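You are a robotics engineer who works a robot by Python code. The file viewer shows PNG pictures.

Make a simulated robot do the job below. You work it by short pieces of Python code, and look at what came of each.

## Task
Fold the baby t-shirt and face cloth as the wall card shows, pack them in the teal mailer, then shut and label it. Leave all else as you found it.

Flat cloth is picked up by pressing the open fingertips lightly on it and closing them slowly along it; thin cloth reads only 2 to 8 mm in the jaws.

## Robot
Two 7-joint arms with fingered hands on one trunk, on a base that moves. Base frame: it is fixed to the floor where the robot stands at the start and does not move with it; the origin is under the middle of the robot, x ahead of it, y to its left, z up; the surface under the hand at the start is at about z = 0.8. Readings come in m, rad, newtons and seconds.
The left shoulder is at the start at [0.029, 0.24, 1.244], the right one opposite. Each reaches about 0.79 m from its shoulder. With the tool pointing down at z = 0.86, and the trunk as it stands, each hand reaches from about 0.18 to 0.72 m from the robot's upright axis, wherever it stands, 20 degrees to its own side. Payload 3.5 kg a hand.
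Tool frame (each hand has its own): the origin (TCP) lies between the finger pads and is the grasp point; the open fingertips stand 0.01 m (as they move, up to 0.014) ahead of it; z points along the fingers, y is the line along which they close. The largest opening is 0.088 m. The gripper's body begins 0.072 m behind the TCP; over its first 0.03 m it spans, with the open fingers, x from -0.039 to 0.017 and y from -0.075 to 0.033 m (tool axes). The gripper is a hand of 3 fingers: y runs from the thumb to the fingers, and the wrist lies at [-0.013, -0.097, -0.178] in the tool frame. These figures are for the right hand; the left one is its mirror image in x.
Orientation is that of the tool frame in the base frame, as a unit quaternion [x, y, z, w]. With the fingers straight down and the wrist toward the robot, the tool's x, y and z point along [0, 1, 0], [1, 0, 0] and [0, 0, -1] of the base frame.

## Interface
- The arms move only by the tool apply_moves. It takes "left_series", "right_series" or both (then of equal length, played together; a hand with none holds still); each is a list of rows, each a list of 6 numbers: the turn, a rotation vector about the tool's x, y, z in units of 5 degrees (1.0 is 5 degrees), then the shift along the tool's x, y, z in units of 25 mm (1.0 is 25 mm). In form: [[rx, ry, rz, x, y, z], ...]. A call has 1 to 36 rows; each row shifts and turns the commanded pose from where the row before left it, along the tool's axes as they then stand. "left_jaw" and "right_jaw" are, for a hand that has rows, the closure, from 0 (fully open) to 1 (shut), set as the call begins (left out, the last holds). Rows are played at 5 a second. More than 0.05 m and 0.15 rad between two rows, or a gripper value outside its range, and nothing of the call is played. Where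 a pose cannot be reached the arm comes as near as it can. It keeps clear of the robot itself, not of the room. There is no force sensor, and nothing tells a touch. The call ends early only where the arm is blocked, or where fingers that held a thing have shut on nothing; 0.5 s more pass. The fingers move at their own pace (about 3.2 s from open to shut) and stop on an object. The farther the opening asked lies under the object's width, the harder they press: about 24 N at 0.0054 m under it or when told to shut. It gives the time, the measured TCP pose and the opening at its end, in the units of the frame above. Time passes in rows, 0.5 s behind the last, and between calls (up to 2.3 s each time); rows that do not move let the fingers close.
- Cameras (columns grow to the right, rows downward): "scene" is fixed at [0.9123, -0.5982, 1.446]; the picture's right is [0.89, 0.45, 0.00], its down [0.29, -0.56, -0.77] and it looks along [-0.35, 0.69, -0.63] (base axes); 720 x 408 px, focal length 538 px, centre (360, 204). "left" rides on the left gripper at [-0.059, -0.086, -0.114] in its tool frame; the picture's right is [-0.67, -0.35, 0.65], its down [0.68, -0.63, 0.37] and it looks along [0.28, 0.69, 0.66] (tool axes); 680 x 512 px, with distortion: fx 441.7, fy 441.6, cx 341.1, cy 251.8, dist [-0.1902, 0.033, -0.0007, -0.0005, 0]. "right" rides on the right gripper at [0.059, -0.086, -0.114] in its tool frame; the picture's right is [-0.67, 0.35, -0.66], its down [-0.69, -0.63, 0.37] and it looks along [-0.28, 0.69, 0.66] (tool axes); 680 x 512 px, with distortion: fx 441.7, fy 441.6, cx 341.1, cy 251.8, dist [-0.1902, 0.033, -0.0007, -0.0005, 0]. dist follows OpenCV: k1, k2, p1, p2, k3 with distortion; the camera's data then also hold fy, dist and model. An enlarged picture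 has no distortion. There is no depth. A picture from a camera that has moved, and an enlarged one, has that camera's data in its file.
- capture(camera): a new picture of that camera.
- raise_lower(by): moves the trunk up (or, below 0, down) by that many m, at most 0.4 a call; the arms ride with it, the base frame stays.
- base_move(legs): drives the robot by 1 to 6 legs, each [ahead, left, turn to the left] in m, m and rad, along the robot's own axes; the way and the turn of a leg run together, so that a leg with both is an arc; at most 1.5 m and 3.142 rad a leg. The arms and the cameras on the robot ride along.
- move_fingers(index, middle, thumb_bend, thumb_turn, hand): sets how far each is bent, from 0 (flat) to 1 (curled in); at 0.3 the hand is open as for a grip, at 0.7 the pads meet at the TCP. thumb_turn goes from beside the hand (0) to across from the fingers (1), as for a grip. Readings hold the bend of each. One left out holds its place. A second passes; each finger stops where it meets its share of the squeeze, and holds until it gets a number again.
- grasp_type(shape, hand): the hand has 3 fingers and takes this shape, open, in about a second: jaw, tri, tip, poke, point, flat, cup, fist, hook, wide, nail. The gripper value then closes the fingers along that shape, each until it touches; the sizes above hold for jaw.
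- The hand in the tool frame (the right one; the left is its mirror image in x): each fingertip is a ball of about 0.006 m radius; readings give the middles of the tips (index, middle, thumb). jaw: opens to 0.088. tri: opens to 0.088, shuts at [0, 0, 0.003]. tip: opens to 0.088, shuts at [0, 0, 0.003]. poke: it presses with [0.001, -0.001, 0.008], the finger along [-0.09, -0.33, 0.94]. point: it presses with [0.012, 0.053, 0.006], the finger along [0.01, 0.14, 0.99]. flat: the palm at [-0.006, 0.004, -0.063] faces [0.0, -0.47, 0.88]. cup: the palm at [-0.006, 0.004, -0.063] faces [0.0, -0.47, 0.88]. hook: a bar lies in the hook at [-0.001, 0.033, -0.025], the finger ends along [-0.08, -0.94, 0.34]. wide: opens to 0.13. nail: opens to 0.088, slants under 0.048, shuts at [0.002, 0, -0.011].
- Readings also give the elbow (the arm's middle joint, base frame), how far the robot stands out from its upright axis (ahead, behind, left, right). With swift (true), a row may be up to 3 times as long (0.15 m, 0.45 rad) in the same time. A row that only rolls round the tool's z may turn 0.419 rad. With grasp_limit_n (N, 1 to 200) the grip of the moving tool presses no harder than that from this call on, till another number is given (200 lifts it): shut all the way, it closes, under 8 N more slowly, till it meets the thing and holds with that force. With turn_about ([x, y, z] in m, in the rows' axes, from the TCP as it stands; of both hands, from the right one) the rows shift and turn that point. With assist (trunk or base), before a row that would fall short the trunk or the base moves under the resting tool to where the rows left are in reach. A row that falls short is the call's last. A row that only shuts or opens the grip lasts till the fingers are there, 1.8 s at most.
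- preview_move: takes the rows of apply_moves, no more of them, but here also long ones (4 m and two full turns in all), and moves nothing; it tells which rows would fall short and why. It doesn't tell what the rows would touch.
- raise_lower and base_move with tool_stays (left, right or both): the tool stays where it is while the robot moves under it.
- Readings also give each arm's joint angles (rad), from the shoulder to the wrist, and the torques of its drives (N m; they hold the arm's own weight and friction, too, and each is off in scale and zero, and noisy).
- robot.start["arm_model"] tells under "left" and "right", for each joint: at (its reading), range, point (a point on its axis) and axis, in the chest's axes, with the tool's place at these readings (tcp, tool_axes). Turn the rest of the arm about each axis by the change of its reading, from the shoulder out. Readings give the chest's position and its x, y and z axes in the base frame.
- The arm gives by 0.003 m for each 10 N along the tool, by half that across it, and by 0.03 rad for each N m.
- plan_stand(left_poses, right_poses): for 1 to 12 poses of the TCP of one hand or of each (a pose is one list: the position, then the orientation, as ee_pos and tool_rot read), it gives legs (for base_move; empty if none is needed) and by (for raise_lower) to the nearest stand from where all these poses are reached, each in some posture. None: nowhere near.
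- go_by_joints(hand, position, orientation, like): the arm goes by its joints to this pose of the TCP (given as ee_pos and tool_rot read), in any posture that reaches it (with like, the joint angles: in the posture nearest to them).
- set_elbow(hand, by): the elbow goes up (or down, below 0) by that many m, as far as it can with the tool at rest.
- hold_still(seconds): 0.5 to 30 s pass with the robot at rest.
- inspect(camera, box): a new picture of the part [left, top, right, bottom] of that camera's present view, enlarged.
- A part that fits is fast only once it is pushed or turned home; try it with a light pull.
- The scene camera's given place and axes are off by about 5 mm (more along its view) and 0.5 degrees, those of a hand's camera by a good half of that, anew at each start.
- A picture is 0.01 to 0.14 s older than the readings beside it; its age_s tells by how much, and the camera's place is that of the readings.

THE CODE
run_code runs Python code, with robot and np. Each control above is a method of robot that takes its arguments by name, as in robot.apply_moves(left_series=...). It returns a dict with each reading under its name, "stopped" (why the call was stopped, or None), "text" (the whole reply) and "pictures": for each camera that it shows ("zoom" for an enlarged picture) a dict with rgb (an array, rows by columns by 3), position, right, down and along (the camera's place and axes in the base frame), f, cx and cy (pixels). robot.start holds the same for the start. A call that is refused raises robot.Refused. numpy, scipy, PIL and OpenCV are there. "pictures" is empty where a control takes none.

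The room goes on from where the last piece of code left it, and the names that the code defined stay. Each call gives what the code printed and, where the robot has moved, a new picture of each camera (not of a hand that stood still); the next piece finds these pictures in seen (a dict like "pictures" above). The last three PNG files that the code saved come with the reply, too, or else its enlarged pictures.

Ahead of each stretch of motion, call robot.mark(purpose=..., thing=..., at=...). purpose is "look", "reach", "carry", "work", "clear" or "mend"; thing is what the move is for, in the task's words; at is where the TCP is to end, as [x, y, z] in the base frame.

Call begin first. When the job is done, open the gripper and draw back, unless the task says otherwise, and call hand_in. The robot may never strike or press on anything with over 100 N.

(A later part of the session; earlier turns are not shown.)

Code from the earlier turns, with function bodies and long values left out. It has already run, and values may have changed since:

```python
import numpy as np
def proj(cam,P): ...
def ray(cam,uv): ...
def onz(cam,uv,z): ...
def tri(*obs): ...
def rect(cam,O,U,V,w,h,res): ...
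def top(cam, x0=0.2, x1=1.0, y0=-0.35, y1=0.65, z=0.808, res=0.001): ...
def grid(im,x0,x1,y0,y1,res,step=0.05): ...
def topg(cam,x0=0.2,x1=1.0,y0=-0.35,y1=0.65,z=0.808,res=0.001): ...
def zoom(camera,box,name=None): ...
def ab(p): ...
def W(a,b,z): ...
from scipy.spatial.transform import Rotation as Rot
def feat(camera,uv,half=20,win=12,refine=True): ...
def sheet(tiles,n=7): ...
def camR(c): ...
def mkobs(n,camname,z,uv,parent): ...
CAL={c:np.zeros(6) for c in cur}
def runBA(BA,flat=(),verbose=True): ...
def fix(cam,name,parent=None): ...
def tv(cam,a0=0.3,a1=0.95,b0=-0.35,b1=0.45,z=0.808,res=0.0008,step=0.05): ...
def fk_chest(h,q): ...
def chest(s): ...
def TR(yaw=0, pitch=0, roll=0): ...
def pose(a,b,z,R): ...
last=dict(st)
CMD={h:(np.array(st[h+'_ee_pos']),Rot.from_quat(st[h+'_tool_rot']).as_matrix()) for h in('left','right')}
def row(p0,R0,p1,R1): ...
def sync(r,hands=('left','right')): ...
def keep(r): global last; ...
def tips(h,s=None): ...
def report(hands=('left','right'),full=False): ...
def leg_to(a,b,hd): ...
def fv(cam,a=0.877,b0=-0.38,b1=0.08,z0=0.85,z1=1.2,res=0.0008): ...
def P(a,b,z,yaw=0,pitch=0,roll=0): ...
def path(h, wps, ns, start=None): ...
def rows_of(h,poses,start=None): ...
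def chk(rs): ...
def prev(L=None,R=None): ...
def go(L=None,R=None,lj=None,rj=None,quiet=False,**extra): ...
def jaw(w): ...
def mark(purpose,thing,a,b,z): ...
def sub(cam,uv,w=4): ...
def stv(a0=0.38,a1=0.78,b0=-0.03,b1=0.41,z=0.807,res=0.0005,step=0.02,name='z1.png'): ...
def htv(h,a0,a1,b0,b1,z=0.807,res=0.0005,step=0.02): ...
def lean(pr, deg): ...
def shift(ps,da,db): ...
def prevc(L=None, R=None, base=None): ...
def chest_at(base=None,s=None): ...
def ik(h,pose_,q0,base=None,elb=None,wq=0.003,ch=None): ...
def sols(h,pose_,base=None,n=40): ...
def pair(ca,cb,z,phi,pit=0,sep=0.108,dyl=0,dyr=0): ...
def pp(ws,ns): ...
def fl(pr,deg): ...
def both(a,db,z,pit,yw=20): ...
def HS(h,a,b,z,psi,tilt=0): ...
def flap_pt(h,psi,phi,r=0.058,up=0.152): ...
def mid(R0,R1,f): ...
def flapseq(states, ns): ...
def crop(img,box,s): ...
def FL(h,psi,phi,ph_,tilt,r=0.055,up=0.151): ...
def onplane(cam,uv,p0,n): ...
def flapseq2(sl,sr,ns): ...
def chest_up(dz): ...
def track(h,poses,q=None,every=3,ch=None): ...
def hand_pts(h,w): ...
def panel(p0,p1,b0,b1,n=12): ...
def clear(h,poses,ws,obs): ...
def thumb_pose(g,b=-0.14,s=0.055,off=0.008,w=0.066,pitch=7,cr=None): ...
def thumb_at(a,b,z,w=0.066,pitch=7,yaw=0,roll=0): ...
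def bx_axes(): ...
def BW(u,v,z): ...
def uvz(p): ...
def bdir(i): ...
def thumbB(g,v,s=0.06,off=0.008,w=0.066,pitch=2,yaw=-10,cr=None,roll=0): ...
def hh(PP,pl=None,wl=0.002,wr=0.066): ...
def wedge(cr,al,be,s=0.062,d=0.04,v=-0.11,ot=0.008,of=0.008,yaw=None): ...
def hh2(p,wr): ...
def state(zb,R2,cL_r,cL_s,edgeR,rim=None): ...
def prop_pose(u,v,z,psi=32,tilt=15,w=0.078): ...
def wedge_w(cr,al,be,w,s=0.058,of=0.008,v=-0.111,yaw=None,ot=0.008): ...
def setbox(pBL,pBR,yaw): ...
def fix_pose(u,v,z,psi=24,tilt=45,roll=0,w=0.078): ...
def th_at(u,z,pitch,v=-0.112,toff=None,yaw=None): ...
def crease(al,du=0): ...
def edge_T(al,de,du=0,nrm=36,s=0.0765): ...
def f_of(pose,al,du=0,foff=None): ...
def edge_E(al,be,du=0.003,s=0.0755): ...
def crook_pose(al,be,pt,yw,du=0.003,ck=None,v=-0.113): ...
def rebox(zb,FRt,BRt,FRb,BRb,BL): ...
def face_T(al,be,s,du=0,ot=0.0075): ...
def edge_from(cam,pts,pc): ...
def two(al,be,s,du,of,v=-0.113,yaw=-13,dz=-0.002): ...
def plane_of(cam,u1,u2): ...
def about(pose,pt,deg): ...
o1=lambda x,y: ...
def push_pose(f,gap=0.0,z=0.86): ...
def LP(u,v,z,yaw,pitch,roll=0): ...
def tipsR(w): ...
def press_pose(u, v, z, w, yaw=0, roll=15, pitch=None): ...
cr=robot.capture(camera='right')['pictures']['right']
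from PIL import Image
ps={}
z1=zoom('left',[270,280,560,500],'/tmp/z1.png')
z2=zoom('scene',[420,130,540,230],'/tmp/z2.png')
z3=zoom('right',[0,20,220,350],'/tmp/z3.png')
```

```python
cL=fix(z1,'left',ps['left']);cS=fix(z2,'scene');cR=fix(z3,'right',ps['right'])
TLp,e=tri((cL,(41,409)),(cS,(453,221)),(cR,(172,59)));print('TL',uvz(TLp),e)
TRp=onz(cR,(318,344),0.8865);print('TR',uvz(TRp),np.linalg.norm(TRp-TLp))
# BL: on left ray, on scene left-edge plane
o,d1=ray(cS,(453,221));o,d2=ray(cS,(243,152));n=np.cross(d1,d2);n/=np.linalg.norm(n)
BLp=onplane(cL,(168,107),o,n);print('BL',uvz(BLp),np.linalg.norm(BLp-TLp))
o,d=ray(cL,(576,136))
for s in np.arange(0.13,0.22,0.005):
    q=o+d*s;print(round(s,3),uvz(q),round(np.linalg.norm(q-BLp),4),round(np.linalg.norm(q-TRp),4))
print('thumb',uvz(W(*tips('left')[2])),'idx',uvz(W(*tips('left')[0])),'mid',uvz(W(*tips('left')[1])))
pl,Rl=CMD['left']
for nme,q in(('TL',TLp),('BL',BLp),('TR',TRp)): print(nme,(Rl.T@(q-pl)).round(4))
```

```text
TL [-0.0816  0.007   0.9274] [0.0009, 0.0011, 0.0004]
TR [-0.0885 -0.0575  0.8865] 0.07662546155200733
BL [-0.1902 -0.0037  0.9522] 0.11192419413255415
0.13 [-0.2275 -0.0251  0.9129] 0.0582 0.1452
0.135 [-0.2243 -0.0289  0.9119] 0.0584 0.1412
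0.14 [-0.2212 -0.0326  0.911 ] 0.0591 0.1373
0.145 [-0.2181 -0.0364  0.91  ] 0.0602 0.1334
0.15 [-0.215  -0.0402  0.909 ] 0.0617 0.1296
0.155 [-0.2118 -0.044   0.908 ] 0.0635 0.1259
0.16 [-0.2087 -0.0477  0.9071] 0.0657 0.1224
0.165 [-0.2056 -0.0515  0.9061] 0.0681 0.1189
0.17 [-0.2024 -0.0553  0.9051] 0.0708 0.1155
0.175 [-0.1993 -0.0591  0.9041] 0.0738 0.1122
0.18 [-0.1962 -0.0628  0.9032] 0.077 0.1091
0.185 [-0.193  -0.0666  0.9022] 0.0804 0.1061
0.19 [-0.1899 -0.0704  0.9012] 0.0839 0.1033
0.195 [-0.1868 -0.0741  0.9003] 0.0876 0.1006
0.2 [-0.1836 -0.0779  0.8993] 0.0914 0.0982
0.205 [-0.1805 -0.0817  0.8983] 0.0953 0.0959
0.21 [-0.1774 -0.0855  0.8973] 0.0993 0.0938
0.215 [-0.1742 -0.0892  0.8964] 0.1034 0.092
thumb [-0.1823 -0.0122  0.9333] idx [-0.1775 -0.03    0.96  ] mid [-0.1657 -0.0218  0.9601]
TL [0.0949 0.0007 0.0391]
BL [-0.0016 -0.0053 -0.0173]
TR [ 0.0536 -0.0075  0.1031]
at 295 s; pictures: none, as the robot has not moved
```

```python
Rw=press_pose(-0.079,-0.178,0.932,0.04,yaw=8,roll=15)
Rp=path('right',[press_pose(-0.079,-0.146,0.912,0.04,yaw=8,roll=15),Rw],[3,4])
L=[CMD['left']]*len(Rp)
t=prev(L,Rp)
assert 'every row' in t
q=ab(CMD['left'][0])
mark('mend','label',*q)
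r=go(L,Rp,lj=1.0,grasp_limit_n=3)
```

```text
{'left_series': (7, (0.0, 0.0)), 'right_series': (7, (0.012, 0.0))} every row is in reach
left fingertips at the last pose, as now bent (base frame): [[0.715, 0.061, 0.96], [0.726, 0.07, 0.96], [0.708, 0.078, 0.933]]
right fingertips at the last pose, as now bent (base frame): [[0.852, -0.058, 0.937], [0.856, -0.071, 0.934], [0.802, -0.076, 0.933]]
["left joints allow a turn about the tool's z of: [4.189, -2.618]", "right joints allow a turn about the tool's z of: [1.571, -1.222]"]
t 297.5 stopped None
left tcp [ 0.7131 -0.0566  0.9484] err [ 0.0005 -0.0007  0.0009] rot err [ 0.2 -0.2 -0.1] w 0.001 bend [0.71, 0.71, 0.67, 1.0] elbow [0.3965 0.3044 0.951 ]
   tips [[0.7102, -0.0611, 0.9472], [0.7235, -0.0563, 0.9502], [0.7109, -0.0536, 0.9387]] tool [[-0.0048, 0.0003, 0.0027], [0.0091, 0.0042, 0.0032], [-0.0004, -0.0101, 0.0021]]
right tcp [ 0.802  -0.2184  0.9377] err [-0.0003  0.0001  0.002 ] rot err [-0.1 -0.2 -0. ] w 0.0391 bend [0.52, 0.51, 0.52, 1.0] elbow [ 0.4564 -0.4325  1.046 ]
   tips [[0.8279, -0.2104, 0.9376], [0.829, -0.2245, 0.9343], [0.7752, -0.2197, 0.9329]] tool [[0.0053, 0.0264, 0.0032], [-0.0093, 0.0262, 0.0028], [-0.0001, -0.027, 0.0032]]
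at 298 s; pictures: scene, right, left
```

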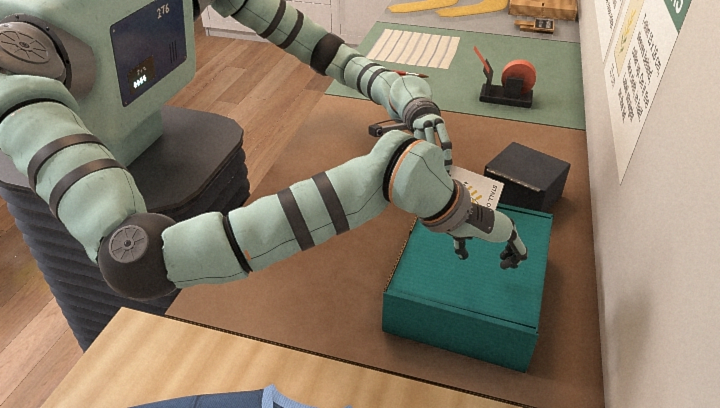

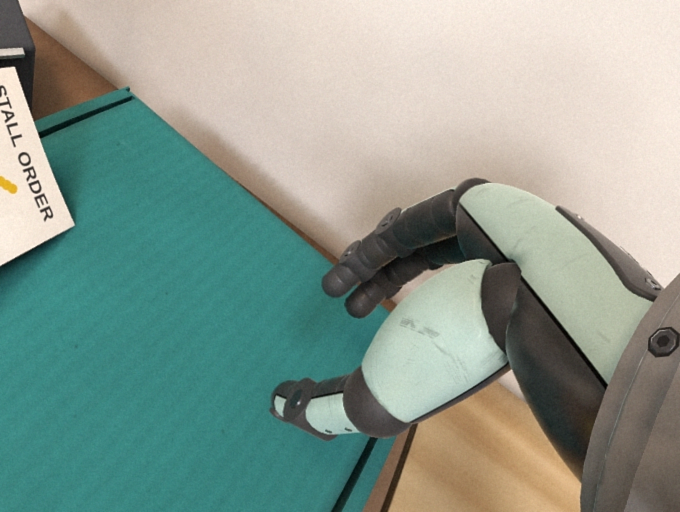

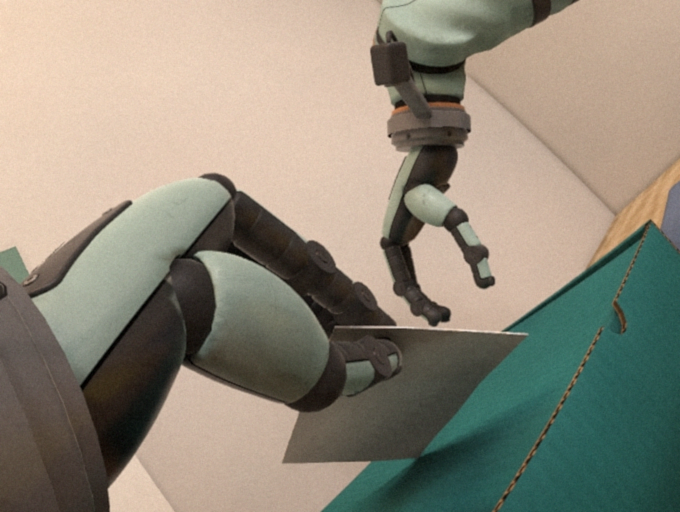

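```python
pL=seen['left'];pR=seen['right']
z1=zoom('left',[260,280,560,500],'/tmp/z1.png')
z2=zoom('scene',[420,130,540,230],'/tmp/z2.png')
z3=zoom('right',[0,50,200,280],'/tmp/z3.png')
```

```text
at 298 s; pictures: z1.png, z2.png, z3.png
```

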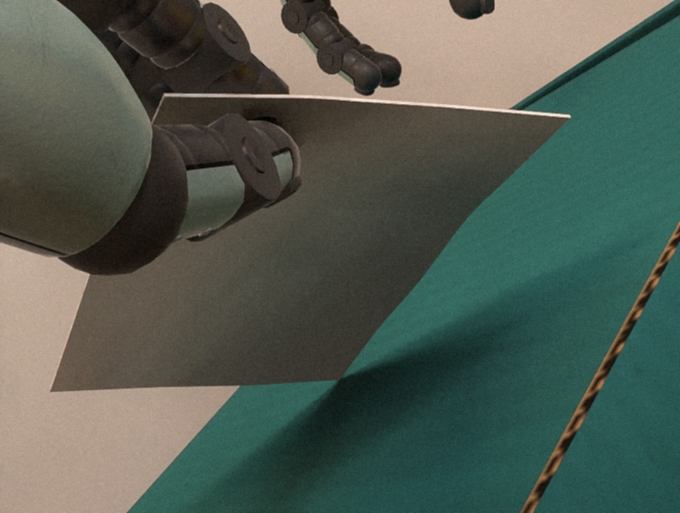

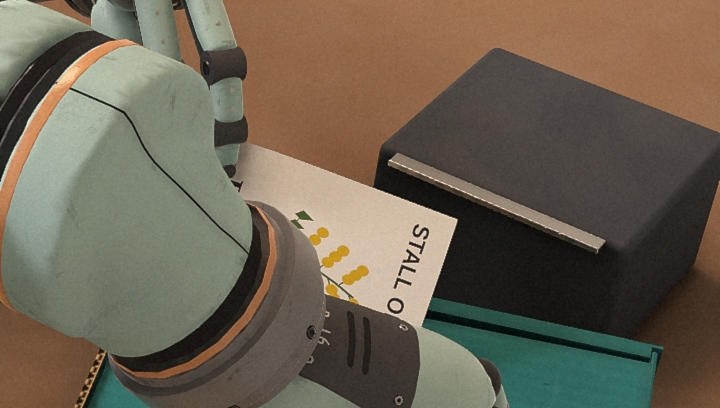

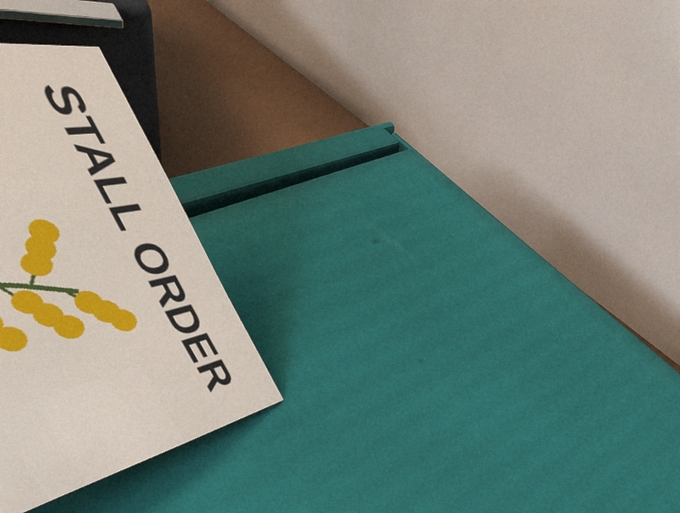

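```python
cL=fix(z1,'left',pL);cS=fix(z2,'scene');cR=fix(z3,'right',pR)
TLp,e=tri((cL,(51,391)),(cS,(458,219)),(cR,(100,47)));print('TL',uvz(TLp),e)
TRp,e=tri((cL,(339,379)),(cR,(283,401)));print('TR',uvz(TRp),e,np.linalg.norm(TRp-TLp))
o,d1=ray(cS,(458,219));o,d2=ray(cS,(243,143));n=np.cross(d1,d2);n/=np.linalg.norm(n)
BLp=onplane(cL,(163,95),o,n);print('BL',uvz(BLp),np.linalg.norm(BLp-TLp))
o,d=ray(cL,(571,117))
for s in np.arange(0.16,0.19,0.005):
    q=o+d*s;print(round(s,3),uvz(q),round(np.linalg.norm(q-BLp),4),round(np.linalg.norm(q-TRp),4))
pl=np.array(last['left_ee_pos']);Rl=Rot.from_quat(last['left_tool_rot']).as_matrix()
for nme,q in(('TL',TLp),('BL',BLp),('TR',TRp)): print(nme,(Rl.T@(q-pl)).round(4))
dv=Rl.T@(TLp-BLp);print('in-plane angle',np.degrees(np.arctan2(np.hypot(dv[2],dv[1]),dv[0])))
print('pinch',uvz(pl+Rl[:,2]*0.003))
```

```text
TL [-0.08    0.0037  0.9308] [0.0008, 0.0013, 0.0006]
TR [-0.0864 -0.0561  0.8828] [0.0005, 0.0005] 0.0769183708052792
BL [-0.1978  0.0016  0.9545] 0.12016002793228525
0.16 [-0.208  -0.0491  0.9111] 0.0675 0.1251
0.165 [-0.2049 -0.0529  0.9102] 0.0705 0.1217
0.17 [-0.2017 -0.0567  0.9094] 0.0738 0.1184
0.175 [-0.1986 -0.0605  0.9085] 0.0772 0.1152
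0.18 [-0.1955 -0.0643  0.9077] 0.0808 0.1122
0.185 [-0.1923 -0.0681  0.9068] 0.0846 0.1093
TL [0.0945 0.0046 0.0398]
BL [-0.0051 -0.0093 -0.026 ]
TR [ 0.0563 -0.0113  0.1047]
in-plane angle 34.02750312665262
pinch [-0.1773 -0.0202  0.9468]
at 298 s; pictures: none, as the robot has not moved
```

```python
wps=[LP(-0.166,-0.040,0.964,-60.5,64),LP(-0.128,-0.105,0.964,-61.5,68),LP(-0.131,-0.107,0.941,-61.5,64.5),LP(-0.138,-0.100,0.921,-61.5,60)]
L=path('left',wps,[4,5,4,5])
t=prev(L)
print([hh([CMD['right']],pl=p,wr=0.04)[0] for p in L])
def lowest(h,pose,w):
    p,R=pose;hp=hand_pts(h,w);q=np.array([uvz(p+R@x[:3]) for x in hp]);q[:,2]-=hp[:,3]
    return q
print(lowest('left',L[-1],0.002).round(3))
assert 'every row' in t
mark('carry','label',*ab(L[-1][0]))
r=go(L)
```

```text
{'left_series': (18, (0.02, 0.031))} every row is in reach
left fingertips at the last pose, as now bent (base frame): [[0.759, -0.007, 0.921], [0.771, 0.0, 0.925], [0.759, 0.001, 0.913]]
[0.121, 0.116, 0.109, 0.103, 0.093, 0.079, 0.065, 0.056, 0.052, 0.053, 0.056, 0.059, 0.059, 0.06, 0.061, 0.063, 0.066, 0.067]
[[-0.141 -0.096  0.909]
 [-0.155 -0.073  0.902]
 [-0.171 -0.047  0.893]
 [-0.18  -0.023  0.905]
 [-0.141 -0.105  0.921]
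 [-0.128 -0.098  0.92 ]
 [-0.157 -0.088  0.951]
 [-0.137 -0.076  0.951]
 [-0.167 -0.044  0.944]
 [-0.192  0.008  0.896]
 [-0.265 -0.009  0.875]
 [-0.236  0.081  0.878]]
["left joints allow a turn about the tool's z of: [4.363, -2.793]"]
t 301.6 stopped None
left tcp [ 0.7485 -0.1399  0.9227] err [ 0.0011 -0.0014  0.0002] rot err [ 0.2  0.2 -0.1] w 0.0017 bend [0.71, 0.71, 0.66, 1.0] elbow [0.4212 0.2064 0.938 ]
   tips [[0.7455, -0.1444, 0.9216], [0.7585, -0.1388, 0.9242], [0.7461, -0.1378, 0.9133]] tool [[-0.0048, 0.0003, 0.0027], [0.0093, 0.0032, 0.0025], [-0.0011, -0.0096, 0.0021]]
at 302 s; pictures: scene, left
```

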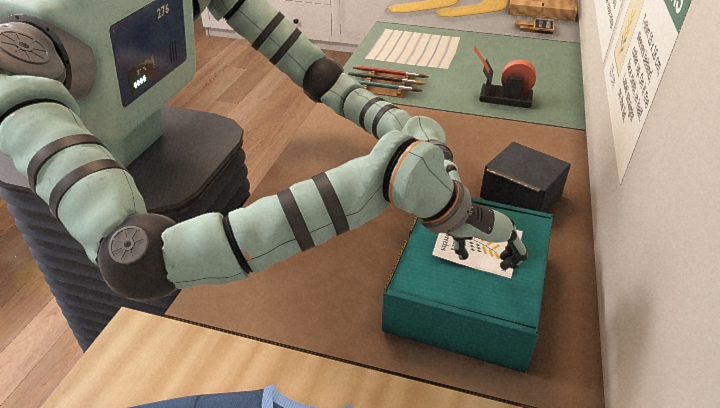

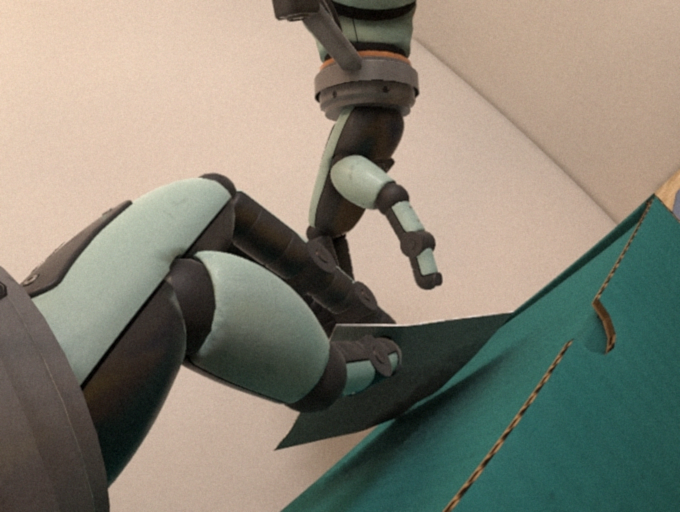

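```python
pR=robot.capture(camera='right')['pictures']['right'];Image.fromarray(pR['rgb']).save('/tmp/z1.png')
z2=zoom('scene',[400,200,560,300],'/tmp/z2.png')
z3=zoom('right',[0,150,340,512],'/tmp/z3.png')
```

```text
at 302 s; pictures: z1.png, z2.png, z3.png
```

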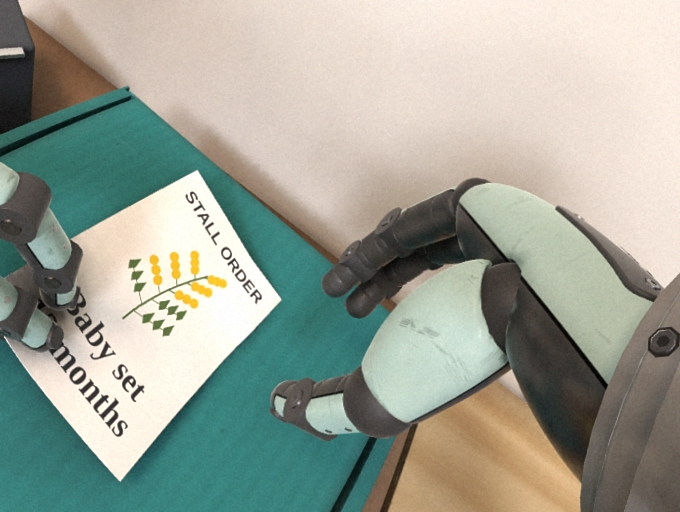

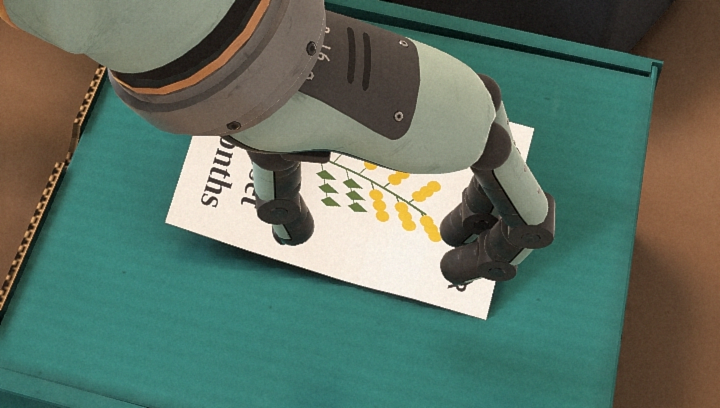

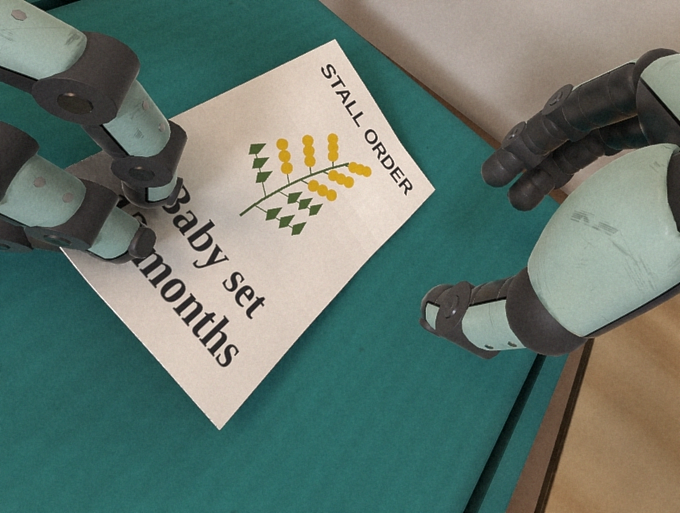

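```python
cS=fix(z2,'scene');cR=fix(z3,'right',pR)
Q={}
for nme,s_,r_ in(('TL',(534,128),(335,40)),('TR',(487,319),(435,190)),('BR',(165,222),(220,429))):
    p,e=tri((cS,s_),(cR,r_));Q[nme]=uvz(p);print(nme,Q[nme],e)
e1=Q['TR']-Q['BR'];e2=Q['TL']-Q['TR']
print('right edge',np.degrees(np.arctan2(e1[1],e1[0])),np.linalg.norm(e1),'top edge',np.degrees(np.arctan2(-e2[0],e2[1])),np.linalg.norm(e2))
for pt in [(660,62),(613,408),(645,75),(107,66),(0,315)]: print(pt,uvz(onz(cS,pt,0.886)))
```

```text
TL [-0.0383 -0.0818  0.916 ] [0.0009, 0.0009]
TR [-0.0403 -0.1516  0.8868] [0.0008, 0.0008]
BR [-0.1537 -0.1528  0.8967] [0.0001, 0.0001]
right edge 0.6062819155173405 0.11383764755123853 top edge -1.6412638129365795 0.07568804396996928
(660, 62) [0.0051 0.0112 0.886 ]
(613, 408) [ 0.0048 -0.1759  0.886 ]
(645, 75) [0.0002 0.0012 0.886 ]
(107, 66) [-0.1979 -0.0655  0.886 ]
(0, 315) [-0.1977 -0.2057  0.886 ]
at 302 s; pictures: none, as the robot has not moved
```

```python
Rp=path('right',[press_pose(-0.081,-0.142,0.915,0.04,yaw=6,roll=15),press_pose(-0.082,-0.135,0.8915,0.04,yaw=6,roll=15)],[5,7])
L=[CMD['left']]*len(Rp)
t=prev(L,Rp);print(hh(Rp,wl=0.02,wr=0.04))
assert 'every row' in t
mark('work','label',*ab(Rp[-1][0]))
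r=go(L,Rp,lj=jaw(0.016),grasp_limit_n=6)
```

```text
{'left_series': (12, (0.0, 0.0)), 'right_series': (12, (0.01, 0.009))} every row is in reach
left fingertips at the last pose, as now bent (base frame): [[0.759, -0.007, 0.921], [0.77, 0.001, 0.924], [0.758, 0.0, 0.913]]
right fingertips at the last pose, as now bent (base frame): [[0.845, -0.016, 0.897], [0.848, -0.029, 0.894], [0.794, -0.033, 0.893]]
[0.057, 0.049, 0.04, 0.032, 0.028, 0.026, 0.025, 0.022, 0.02, 0.019, 0.018, 0.017]
["left joints allow a turn about the tool's z of: [4.363, -2.793]", "right joints allow a turn about the tool's z of: [1.396, -1.222]"]
t 304.4 stopped None
left tcp [ 0.748  -0.1395  0.9226] err [ 0.0006 -0.001   0.0001] rot err [ 0.2  0.2 -0.1] w 0.0187 bend [0.63, 0.63, 0.6, 1.0] elbow [0.4212 0.2064 0.938 ]
   tips [[0.748, -0.1513, 0.9327], [0.7609, -0.1427, 0.933], [0.7455, -0.1325, 0.9057]] tool [[-0.0057, 0.0139, 0.0039], [0.0098, 0.0135, 0.0026], [0.0012, -0.0183, 0.0021]]
right tcp [ 0.8018 -0.1755  0.8978] err [-0.0002 -0.0002  0.0026] rot err [-0.2 -0.  -0.1] w 0.0394 bend [0.52, 0.52, 0.52, 1.0] elbow [ 0.4615 -0.405   1.028 ]
   tips [[0.828, -0.1684, 0.8978], [0.8286, -0.1826, 0.8944], [0.775, -0.176, 0.893]] tool [[0.0053, 0.0264, 0.0032], [-0.0093, 0.0262, 0.0028], [-0.0001, -0.027, 0.0032]]
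at 304 s; pictures: scene, right, left
```

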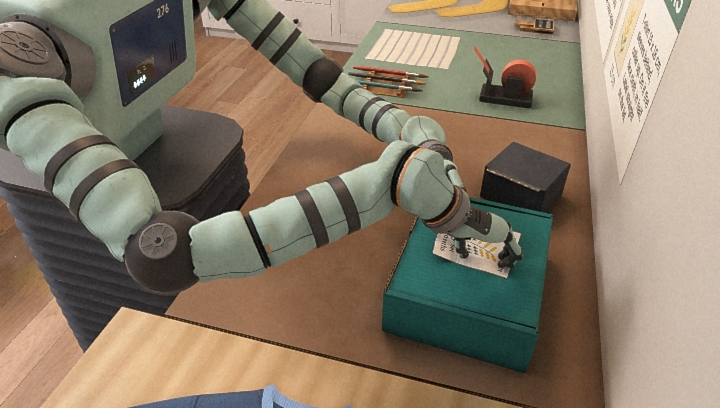

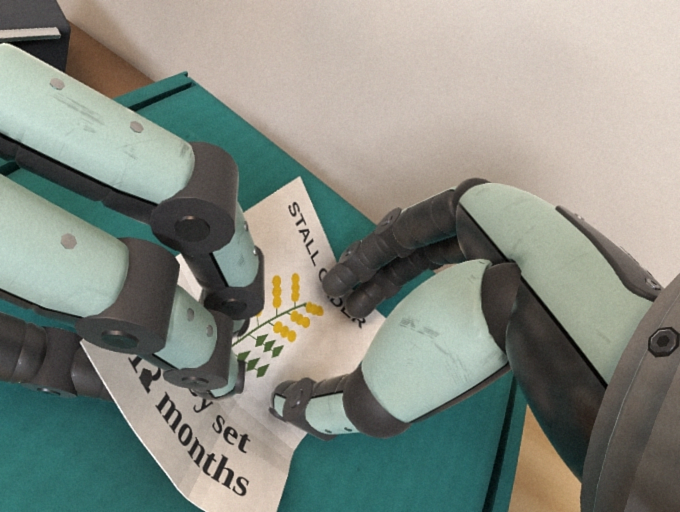

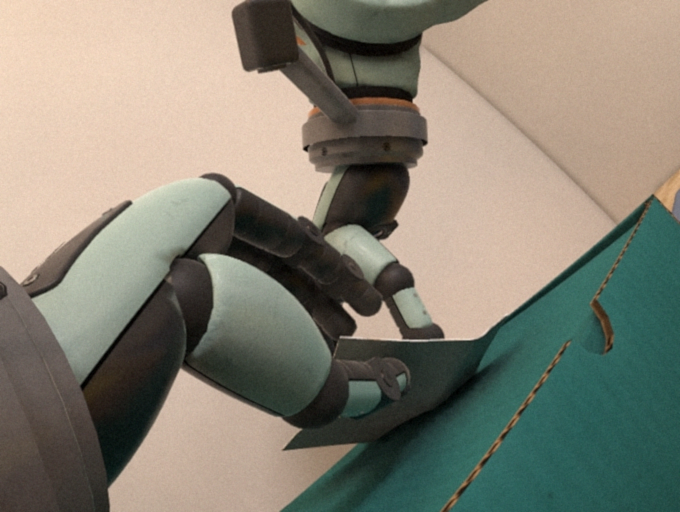

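```python
pR=seen['right']
z2=zoom('scene',[420,220,540,290],'/tmp/z2.png')
z3=zoom('right',[60,150,420,512],'/tmp/z3.png')
```

```text
at 304 s; pictures: z2.png, z3.png
```

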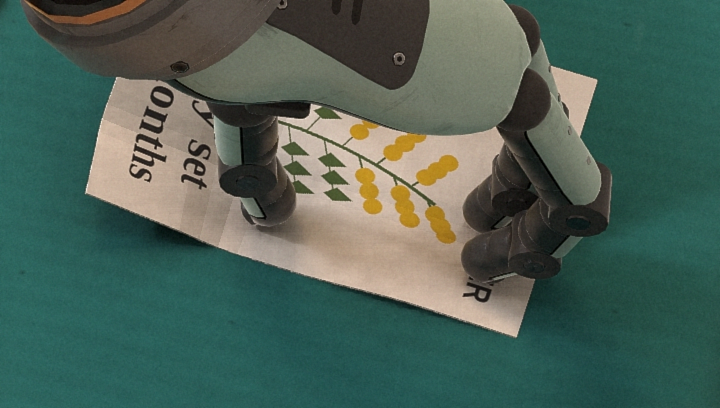

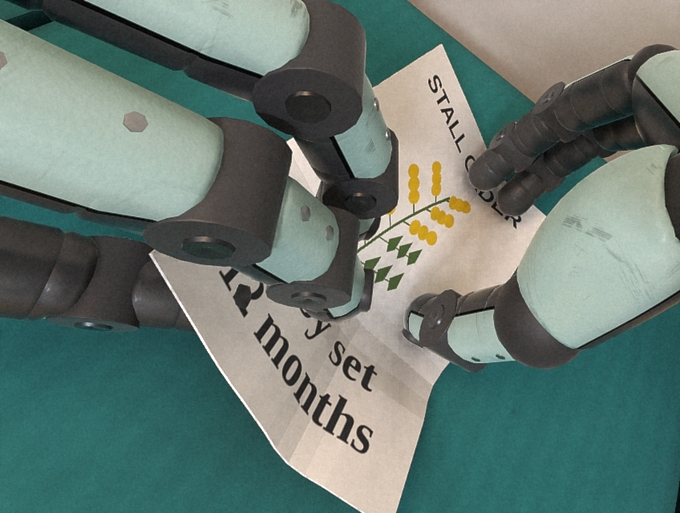

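```python
cS=fix(z2,'scene');cR=fix(z3,'right',pR)
TLq,e=tri((cS,(598,79)),(cR,(441,44)));TLq=uvz(TLq);print('TL',TLq,e)
TRq=uvz(onz(cS,(517,337),0.887));print('TR',TRq,np.linalg.norm(TRq-TLq))
K,e=tri((cS,(218,247)),(cR,(432,388)));K=uvz(K);print('kink',K,e)
print('top edge',np.degrees(np.arctan2(-(TLq-TRq)[0],(TLq-TRq)[1])),'right edge',np.degrees(np.arctan2((TRq-K)[1],(TRq-K)[0])))
M=uvz(onz(cS,(330,282),0.888));print(M,np.degrees(np.arctan2((TRq-M)[1],(TRq-M)[0])))
print('right tips',[uvz(W(*x)) for x in tips('right')]);print('left tips',[uvz(W(*x)) for x in tips('left')])
```

```text
TL [-0.04   -0.0842  0.9135] [0.0006, 0.0006]
TR [-0.0454 -0.1523  0.887 ] 0.07327359688182365
kink [-0.12   -0.1457  0.8852] [0.0005, 0.0005]
top edge -4.5337911459845595 right edge -5.055899730103742
[-0.091  -0.1506  0.888 ] -2.1350381060577157
right tips [array([-0.0572, -0.1226,  0.8978]), array([-0.0556, -0.1368,  0.8944]), array([-0.1095, -0.1335,  0.893 ])]
left tips [array([-0.138 , -0.1105,  0.9327]), array([-0.1256, -0.1012,  0.933 ]), array([-0.1417, -0.0918,  0.9057])]
at 304 s; pictures: none, as the robot has not moved
```

```python
def rig(pose,c,deg,sh=(0,0,0)):
    Qz=Rot.from_euler('z',deg,degrees=True).as_matrix();p,R=pose
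    return (c+Qz@(p-c)+sh[0]*bdir(0)+sh[1]*bdir(1)+sh[2]*bdir(2),Qz@R)
c=BW(-0.056,-0.137,0.89)
fs=[0.15,0.4,0.65,0.88,1.0]
L=[rig(CMD['left'],c,5.0*f,(0.002*f,0,0)) for f in fs]
Rp=[rig(CMD['right'],c,5.0*f,(0.002*f,0,0)) for f in fs]
t=prev(L,Rp);assert 'every row' in t
mark('work','label',*ab(Rp[-1][0]))
r=go(L,Rp)
pR=r['pictures']['right'] if 'right' in r['pictures'] else robot.capture(camera='right')['pictures']['right']
z2=zoom('scene',[420,220,540,290],'/tmp/z2.png')
z3=zoom('right',[60,150,420,512],'/tmp/z3.png')
```

```text
{'left_series': (5, (0.002, 0.022)), 'right_series': (5, (0.001, 0.022))} every row is in reach
left fingertips at the last pose, as now bent (base frame): [[0.763, -0.02, 0.934], [0.774, -0.01, 0.934], [0.756, -0.003, 0.906]]
right fingertips at the last pose, as now bent (base frame): [[0.845, -0.016, 0.897], [0.85, -0.029, 0.894], [0.797, -0.037, 0.893]]
["left joints allow a turn about the tool's z of: [4.363, -1.92]", "right joints allow a turn about the tool's z of: [1.571, -1.047]"]
t 305.8 stopped None
left tcp [ 0.7466 -0.1467  0.9232] err [ 0.0007 -0.0008  0.0007] rot err [0.1 0.  0. ] w 0.0166 bend [0.63, 0.63, 0.62, 1.0] elbow [0.4147 0.2045 0.931 ]
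   tips [[0.7475, -0.1585, 0.9333], [0.7597, -0.1488, 0.9336], [0.7433, -0.1409, 0.9064]] tool [[-0.0057, 0.0139, 0.0039], [0.0098, 0.0135, 0.0026], [0.0004, -0.0179, 0.0027]]
right tcp [ 0.8034 -0.1778  0.8977] err [-0.     -0.      0.0025] rot err [-0.  -0.1  0.1] w 0.0394 bend [0.52, 0.52, 0.52, 1.0] elbow [ 0.4623 -0.4061  1.031 ]
   tips [[0.8275, -0.1682, 0.8966], [0.8307, -0.1826, 0.8942], [0.7768, -0.1805, 0.8929]] tool [[0.0055, 0.025, 0.0042], [-0.0093, 0.0262, 0.0028], [-0.0001, -0.027, 0.0032]]
at 306 s; pictures: scene, right, left, z2.png, z3.png
```

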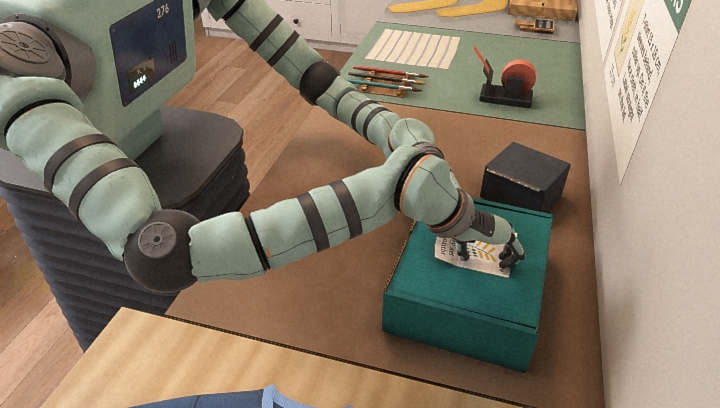

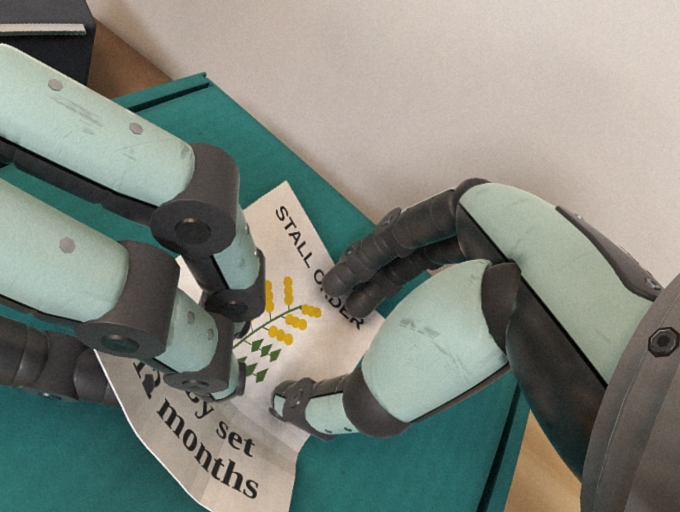

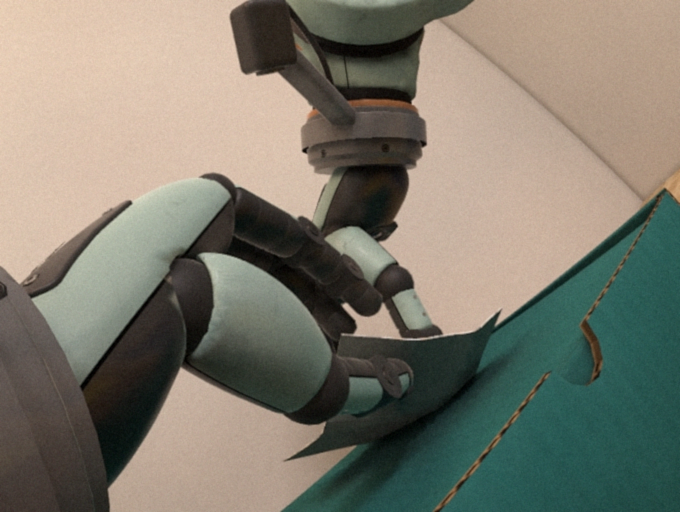

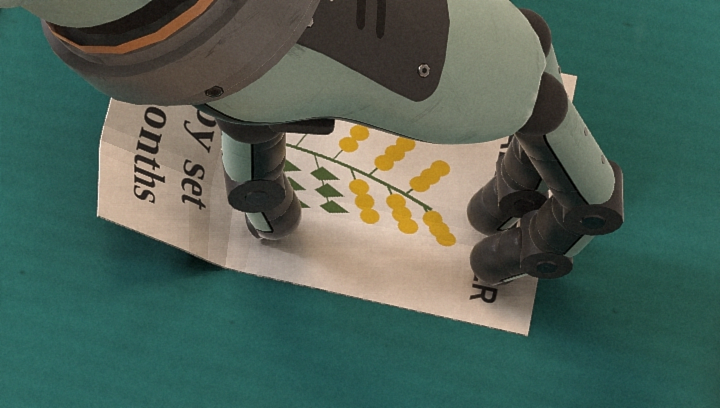

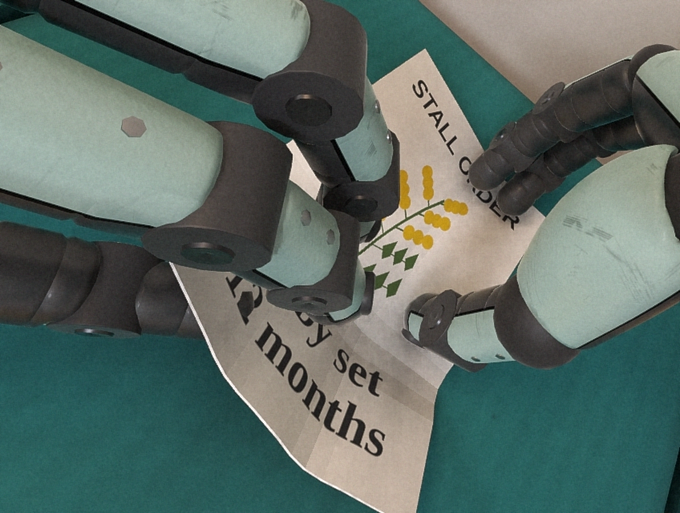

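```python
cS=fix(z2,'scene');cR=fix(z3,'right',pR)
TLq,e=tri((cS,(577,75)),(cR,(425,49)));TLq=uvz(TLq);print('TL',TLq,e)
TRq=uvz(onz(cS,(528,336),0.887));print('TR',TRq,np.linalg.norm(TRq-TLq))
K,e=tri((cS,(224,267)),(cR,(437,390)));K=uvz(K);print('kink',K,e)
print('top edge',np.degrees(np.arctan2(-(TLq-TRq)[0],(TLq-TRq)[1])),'right edge',np.degrees(np.arctan2((TRq-K)[1],(TRq-K)[0])))
print('right tips',[uvz(W(*x)) for x in tips('right')]);print('left tips',[uvz(W(*x)) for x in tips('left')])
```

```text
TL [-0.0451 -0.0801  0.9095] [0.0008, 0.0008]
TR [-0.043  -0.1511  0.887 ] 0.07450946248631779
kink [-0.1169 -0.1524  0.8857] [0.0003, 0.0003]
top edge 1.6941699814018805 right edge 1.007805569497108
right tips [array([-0.0576, -0.1225,  0.8966]), array([-0.0535, -0.1366,  0.8942]), array([-0.1075, -0.1378,  0.8929])]
left tips [array([-0.138 , -0.1177,  0.9333]), array([-0.1265, -0.1073,  0.9336]), array([-0.1434, -0.1004,  0.9064])]
at 306 s; pictures: none, as the robot has not moved
```

```python
def sh(pose,du=0,dv=0,dz=0): return (pose[0]+du*bdir(0)+dv*bdir(1)+dz*bdir(2),pose[1])
R0p=CMD['right'];L0=CMD['left']
Rp=[sh(R0p,dz=-d) for d in (0.001,0.002,0.0028,0.003)]+[sh(R0p,dz=-0.003)]*13
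L=[L0]*6+path('left',[sh(L0,-0.012,0.009,0),sh(L0,-0.030,0.025,0.002)],[6,5])
t=prev(L,Rp);assert 'every row' in t
mark('work','label',*ab(Rp[-1][0]))
r=go(L,Rp)
```

```text
{'left_series': (17, (0.006, 0.0)), 'right_series': (17, (0.001, 0.0))} every row is in reach
left fingertips at the last pose, as now bent (base frame): [[0.731, 0.002, 0.935], [0.741, 0.011, 0.935], [0.723, 0.017, 0.908]]
right fingertips at the last pose, as now bent (base frame): [[0.844, -0.016, 0.893], [0.85, -0.029, 0.891], [0.797, -0.037, 0.89]]
["left joints allow a turn about the tool's z of: [4.363, -2.094]", "right joints allow a turn about the tool's z of: [1.571, -1.047]"]
t 309.6 stopped None
left tcp [ 0.7171 -0.1201  0.9253] err [-0.0004 -0.001   0.0008] rot err [ 0.1 -0.1  0.1] w 0.0163 bend [0.63, 0.63, 0.62, 1.0] elbow [0.398  0.2462 0.925 ]
   tips [[0.718, -0.1319, 0.9354], [0.7302, -0.1223, 0.9357], [0.7146, -0.116, 0.9116]] tool [[-0.0057, 0.0139, 0.0039], [0.0098, 0.0135, 0.0026], [0.0002, -0.0143, 0.0027]]
right tcp [ 0.8036 -0.1778  0.897 ] err [ 0.0002 -0.      0.0048] rot err [-0.5 -0.   0. ] w 0.0391 bend [0.52, 0.52, 0.52, 1.0] elbow [ 0.4613 -0.4059  1.03  ]
   tips [[0.8277, -0.1682, 0.8961], [0.8309, -0.1826, 0.8937], [0.777, -0.1805, 0.892]] tool [[0.0055, 0.025, 0.0042], [-0.0093, 0.0262, 0.0028], [-0.0001, -0.027, 0.0032]]
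at 310 s; pictures: scene, left
```

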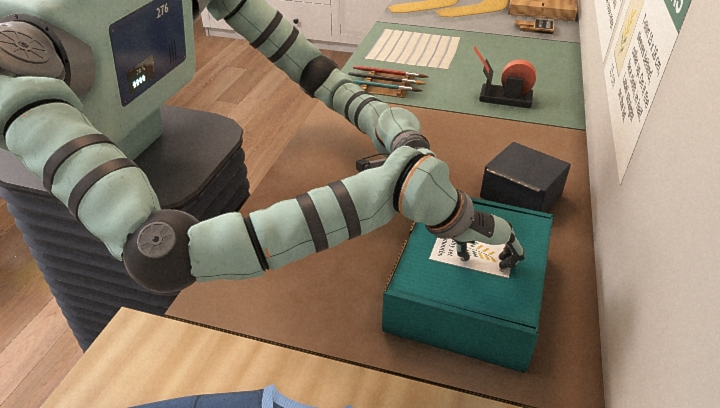

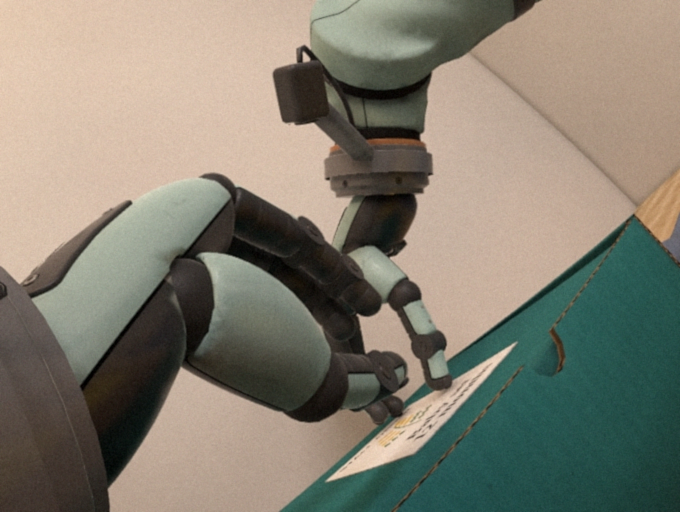

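```python
pL=seen['left']
pR=robot.capture(camera='right')['pictures']['right'];Image.fromarray(pR['rgb']).save('/tmp/z3.png')
z1=zoom('left',[300,300,580,500],'/tmp/z1.png')
z2=zoom('scene',[410,210,550,290],'/tmp/z2.png')
```

```text
at 310 s; pictures: z3.png, z1.png, z2.png
```

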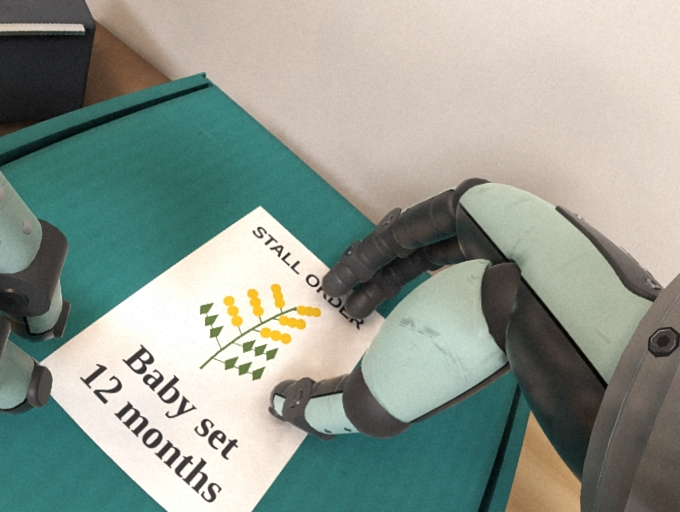

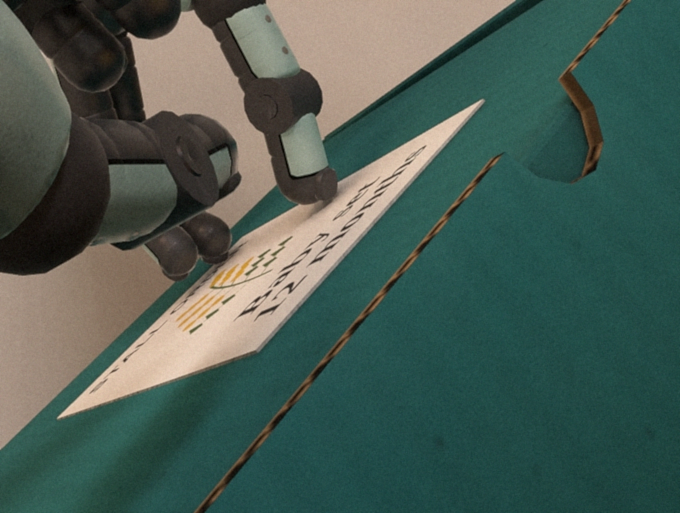

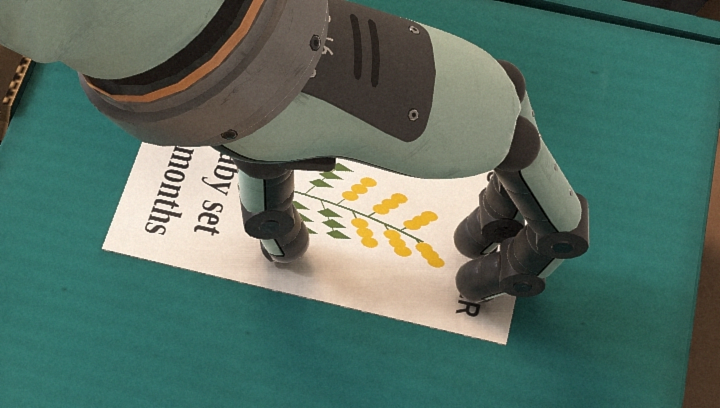

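```python
cS=fix(z2,'scene');cL=fix(z1,'left',pL);cR=fix(pR,'right')
BRq,e=tri((cS,(102,249)),(cL,(484,99)));print('BR',uvz(BRq),e)
TLq,e=tri((cR,(260,206)),(cL,(57,417)));print('TL',uvz(TLq),e)
BLq=onz(cR,(44,361),0.884);print('BL',uvz(BLq))
a_=uvz(onz(cS,(102,249),0.8845));b_=uvz(onz(cS,(506,345),0.8865));print(a_,b_,np.degrees(np.arctan2(*(b_-a_)[[1,0]])),np.linalg.norm(b_-a_))
h1=uvz(onz(cS,(720,45),0.886));h2=uvz(onz(cS,(682,408),0.886));print('hinge',h1,h2)
```

```text
BR [-0.1577 -0.1485  0.8822] [0.0, 0.0]
TL [-0.0421 -0.0747  0.8846] [0.0001, 0.0001]
BL [-0.1524 -0.076   0.884 ]
[-0.1572 -0.1507  0.8845] [-0.0432 -0.1506  0.8865] 0.05025944282222413 0.11401758636280633
hinge [0.0014 0.0005 0.886 ] [ 0.0045 -0.1571  0.886 ]
at 310 s; pictures: none, as the robot has not moved
```

```python
report(('right',),True)
am=robot.start['arm_model']['right'];print(am if not isinstance(am,dict) else {k:(v if k!='joints' else v) for k,v in am.items()})
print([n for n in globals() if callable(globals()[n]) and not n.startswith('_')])
```

```text
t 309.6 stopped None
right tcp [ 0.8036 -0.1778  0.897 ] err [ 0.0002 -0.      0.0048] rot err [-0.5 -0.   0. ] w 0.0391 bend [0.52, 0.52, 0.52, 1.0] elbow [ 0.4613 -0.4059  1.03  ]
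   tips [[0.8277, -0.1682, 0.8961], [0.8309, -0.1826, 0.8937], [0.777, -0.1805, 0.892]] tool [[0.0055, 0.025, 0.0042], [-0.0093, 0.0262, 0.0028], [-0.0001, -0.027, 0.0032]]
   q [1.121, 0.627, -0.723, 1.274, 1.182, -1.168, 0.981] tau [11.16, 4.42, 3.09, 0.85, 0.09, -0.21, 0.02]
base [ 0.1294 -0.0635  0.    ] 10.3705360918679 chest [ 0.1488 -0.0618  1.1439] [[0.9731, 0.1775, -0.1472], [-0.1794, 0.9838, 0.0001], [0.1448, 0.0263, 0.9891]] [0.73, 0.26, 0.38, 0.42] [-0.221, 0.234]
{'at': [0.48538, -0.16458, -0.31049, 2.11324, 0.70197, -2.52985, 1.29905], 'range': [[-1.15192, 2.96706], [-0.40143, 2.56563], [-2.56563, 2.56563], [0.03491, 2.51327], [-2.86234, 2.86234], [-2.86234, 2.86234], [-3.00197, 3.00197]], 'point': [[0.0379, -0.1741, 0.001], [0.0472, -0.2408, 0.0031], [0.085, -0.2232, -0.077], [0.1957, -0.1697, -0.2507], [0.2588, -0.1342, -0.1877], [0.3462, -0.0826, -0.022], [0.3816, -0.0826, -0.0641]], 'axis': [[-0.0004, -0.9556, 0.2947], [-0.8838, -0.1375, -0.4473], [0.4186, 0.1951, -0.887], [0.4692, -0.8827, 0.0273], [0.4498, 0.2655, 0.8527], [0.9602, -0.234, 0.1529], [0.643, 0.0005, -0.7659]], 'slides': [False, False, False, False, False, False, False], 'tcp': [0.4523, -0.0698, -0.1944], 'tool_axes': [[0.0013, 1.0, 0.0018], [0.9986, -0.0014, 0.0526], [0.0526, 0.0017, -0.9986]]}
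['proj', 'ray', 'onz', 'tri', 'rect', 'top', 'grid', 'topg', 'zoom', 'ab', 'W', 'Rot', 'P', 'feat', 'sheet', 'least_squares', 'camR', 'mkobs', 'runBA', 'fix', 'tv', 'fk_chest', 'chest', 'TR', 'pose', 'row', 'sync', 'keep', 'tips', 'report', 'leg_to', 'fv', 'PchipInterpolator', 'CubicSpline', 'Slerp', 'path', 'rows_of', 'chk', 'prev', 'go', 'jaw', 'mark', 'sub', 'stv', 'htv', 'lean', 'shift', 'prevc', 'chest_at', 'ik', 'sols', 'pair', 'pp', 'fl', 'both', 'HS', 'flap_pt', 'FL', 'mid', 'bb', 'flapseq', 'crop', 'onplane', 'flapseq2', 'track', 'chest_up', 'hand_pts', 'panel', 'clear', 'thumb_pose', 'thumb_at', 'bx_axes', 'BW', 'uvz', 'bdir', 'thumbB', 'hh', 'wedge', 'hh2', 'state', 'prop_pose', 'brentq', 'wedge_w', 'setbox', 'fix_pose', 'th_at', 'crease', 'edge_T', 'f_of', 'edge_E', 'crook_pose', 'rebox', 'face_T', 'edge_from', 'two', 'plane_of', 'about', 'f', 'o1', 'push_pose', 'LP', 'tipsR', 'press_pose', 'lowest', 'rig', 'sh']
at 310 s; pictures: none, as the robot has not moved
```

```python
def axes_now(h,s=None):
    s=s or last;am=robot.start['arm_model'][h];q=np.array(s[h+'_joint angles'])
    R=np.eye(3);t=np.zeros(3);out=[]
    for i in range(7):
        a=R@np.array(am['axis'][i]);p=R@np.array(am['point'][i])+t;out.append((p,a))
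        Q_=Rot.from_rotvec(a/np.linalg.norm(a)*(q[i]-am['at'][i])).as_matrix();R=Q_@R;t=Q_@(t-p)+p
    C=np.array(s['chest axes']).T;c0=np.array(s['chest position'])
    return [(c0+C@p,C@a) for p,a in out],c0+C@(R@np.array(am['tcp'])+t)
def tauof(h,pt,F):
    ax,_=axes_now(h);return np.array([-a@np.cross(pt-p,F) for p,a in ax])
ax,tc=axes_now('right');print(ab(tc))
free=np.array([14.74,5.28,5.04,2.51,-0.07,0.29,0.04])
print('measured',(np.array(last['right_joint torques'])-free).round(2))
for i,nme in((1,'middle'),(2,'thumb')): print(nme,tauof('right',W(*tips('right')[i]),np.array([0,0,9.])).round(2))
print('u',tauof('right',W(*tips('right')[1]),bdir(0)).round(2),'v',tauof('right',W(*tips('right')[1]),bdir(1)).round(2))
```

```text
[ 0.8021 -0.1796  0.8989]
measured [-3.58 -0.86 -1.95 -1.66  0.16 -0.5  -0.02]
middle [-5.57 -0.9  -3.26 -1.96  0.23 -0.99 -0.05]
thumb [-5.1  -0.76 -3.07 -1.74 -0.08 -0.83 -0.2 ]
u [-0.21 -0.2  -0.16  0.15  0.12 -0.05 -0.  ] v [-0.21  0.62  0.05 -0.33 -0.14 -0.16 -0.01]
at 310 s; pictures: none, as the robot has not moved
```

```python
def tilt(pose,c,axis,deg):
    Q_=Rot.from_rotvec(np.radians(deg)*axis/np.linalg.norm(axis)).as_matrix();p,R=pose
    return (c+Q_@(p-c),Q_@R)
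R0p=CMD['right'];cm=R0p[0]+R0p[1]@tipsR(0.04)[1]
Rt=sh(tilt(R0p,cm,bdir(1),-1.2),dz=0.001)
print([uvz(Rt[0]+Rt[1]@x) for x in tipsR(0.04)],[uvz(R0p[0]+R0p[1]@x) for x in tipsR(0.04)])
L0=CMD['left'];q=ab(L0[0])
L=path('left',[P(q[0]-0.035,q[1]+0.055,q[2]+0.03,-52,54),P(0.60,0.09,1.0,-35,30)],[5,9])
Rp=path('right',[Rt,sh(Rt,dv=0.008)],[6,8])
t=prev(L,Rp);print([hh([b],pl=a,wl=0.05,wr=0.04)[0] for a,b in zip(L,Rp)])
print(lowest('left',L[-1],0.088).round(3)[-3:])
```

```text
[array([-0.0565, -0.1235,  0.893 ]), array([-0.0532, -0.1366,  0.8895]), array([-0.107 , -0.1379,  0.8884])] [array([-0.0564, -0.1235,  0.8921]), array([-0.0532, -0.1366,  0.8885]), array([-0.107 , -0.1379,  0.8885])]
{'left_series': (14, (0.025, 0.072)), 'right_series': (14, (0.001, 0.005))} every row is in reach
left fingertips at the last pose, as now bent (base frame): [[0.585, 0.186, 1.005], [0.59, 0.198, 1.005], [0.563, 0.201, 0.991]]
right fingertips at the last pose, as now bent (base frame): [[0.844, -0.009, 0.894], [0.849, -0.021, 0.892], [0.796, -0.029, 0.889]]
[0.02, 0.026, 0.033, 0.04, 0.05, 0.064, 0.081, 0.101, 0.123, 0.144, 0.164, 0.181, 0.195, 0.203]
[[-0.375  0.18   1.031]
 [-0.444  0.14   1.026]
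 [-0.441  0.223  1.056]]
at 310 s; pictures: scene
```

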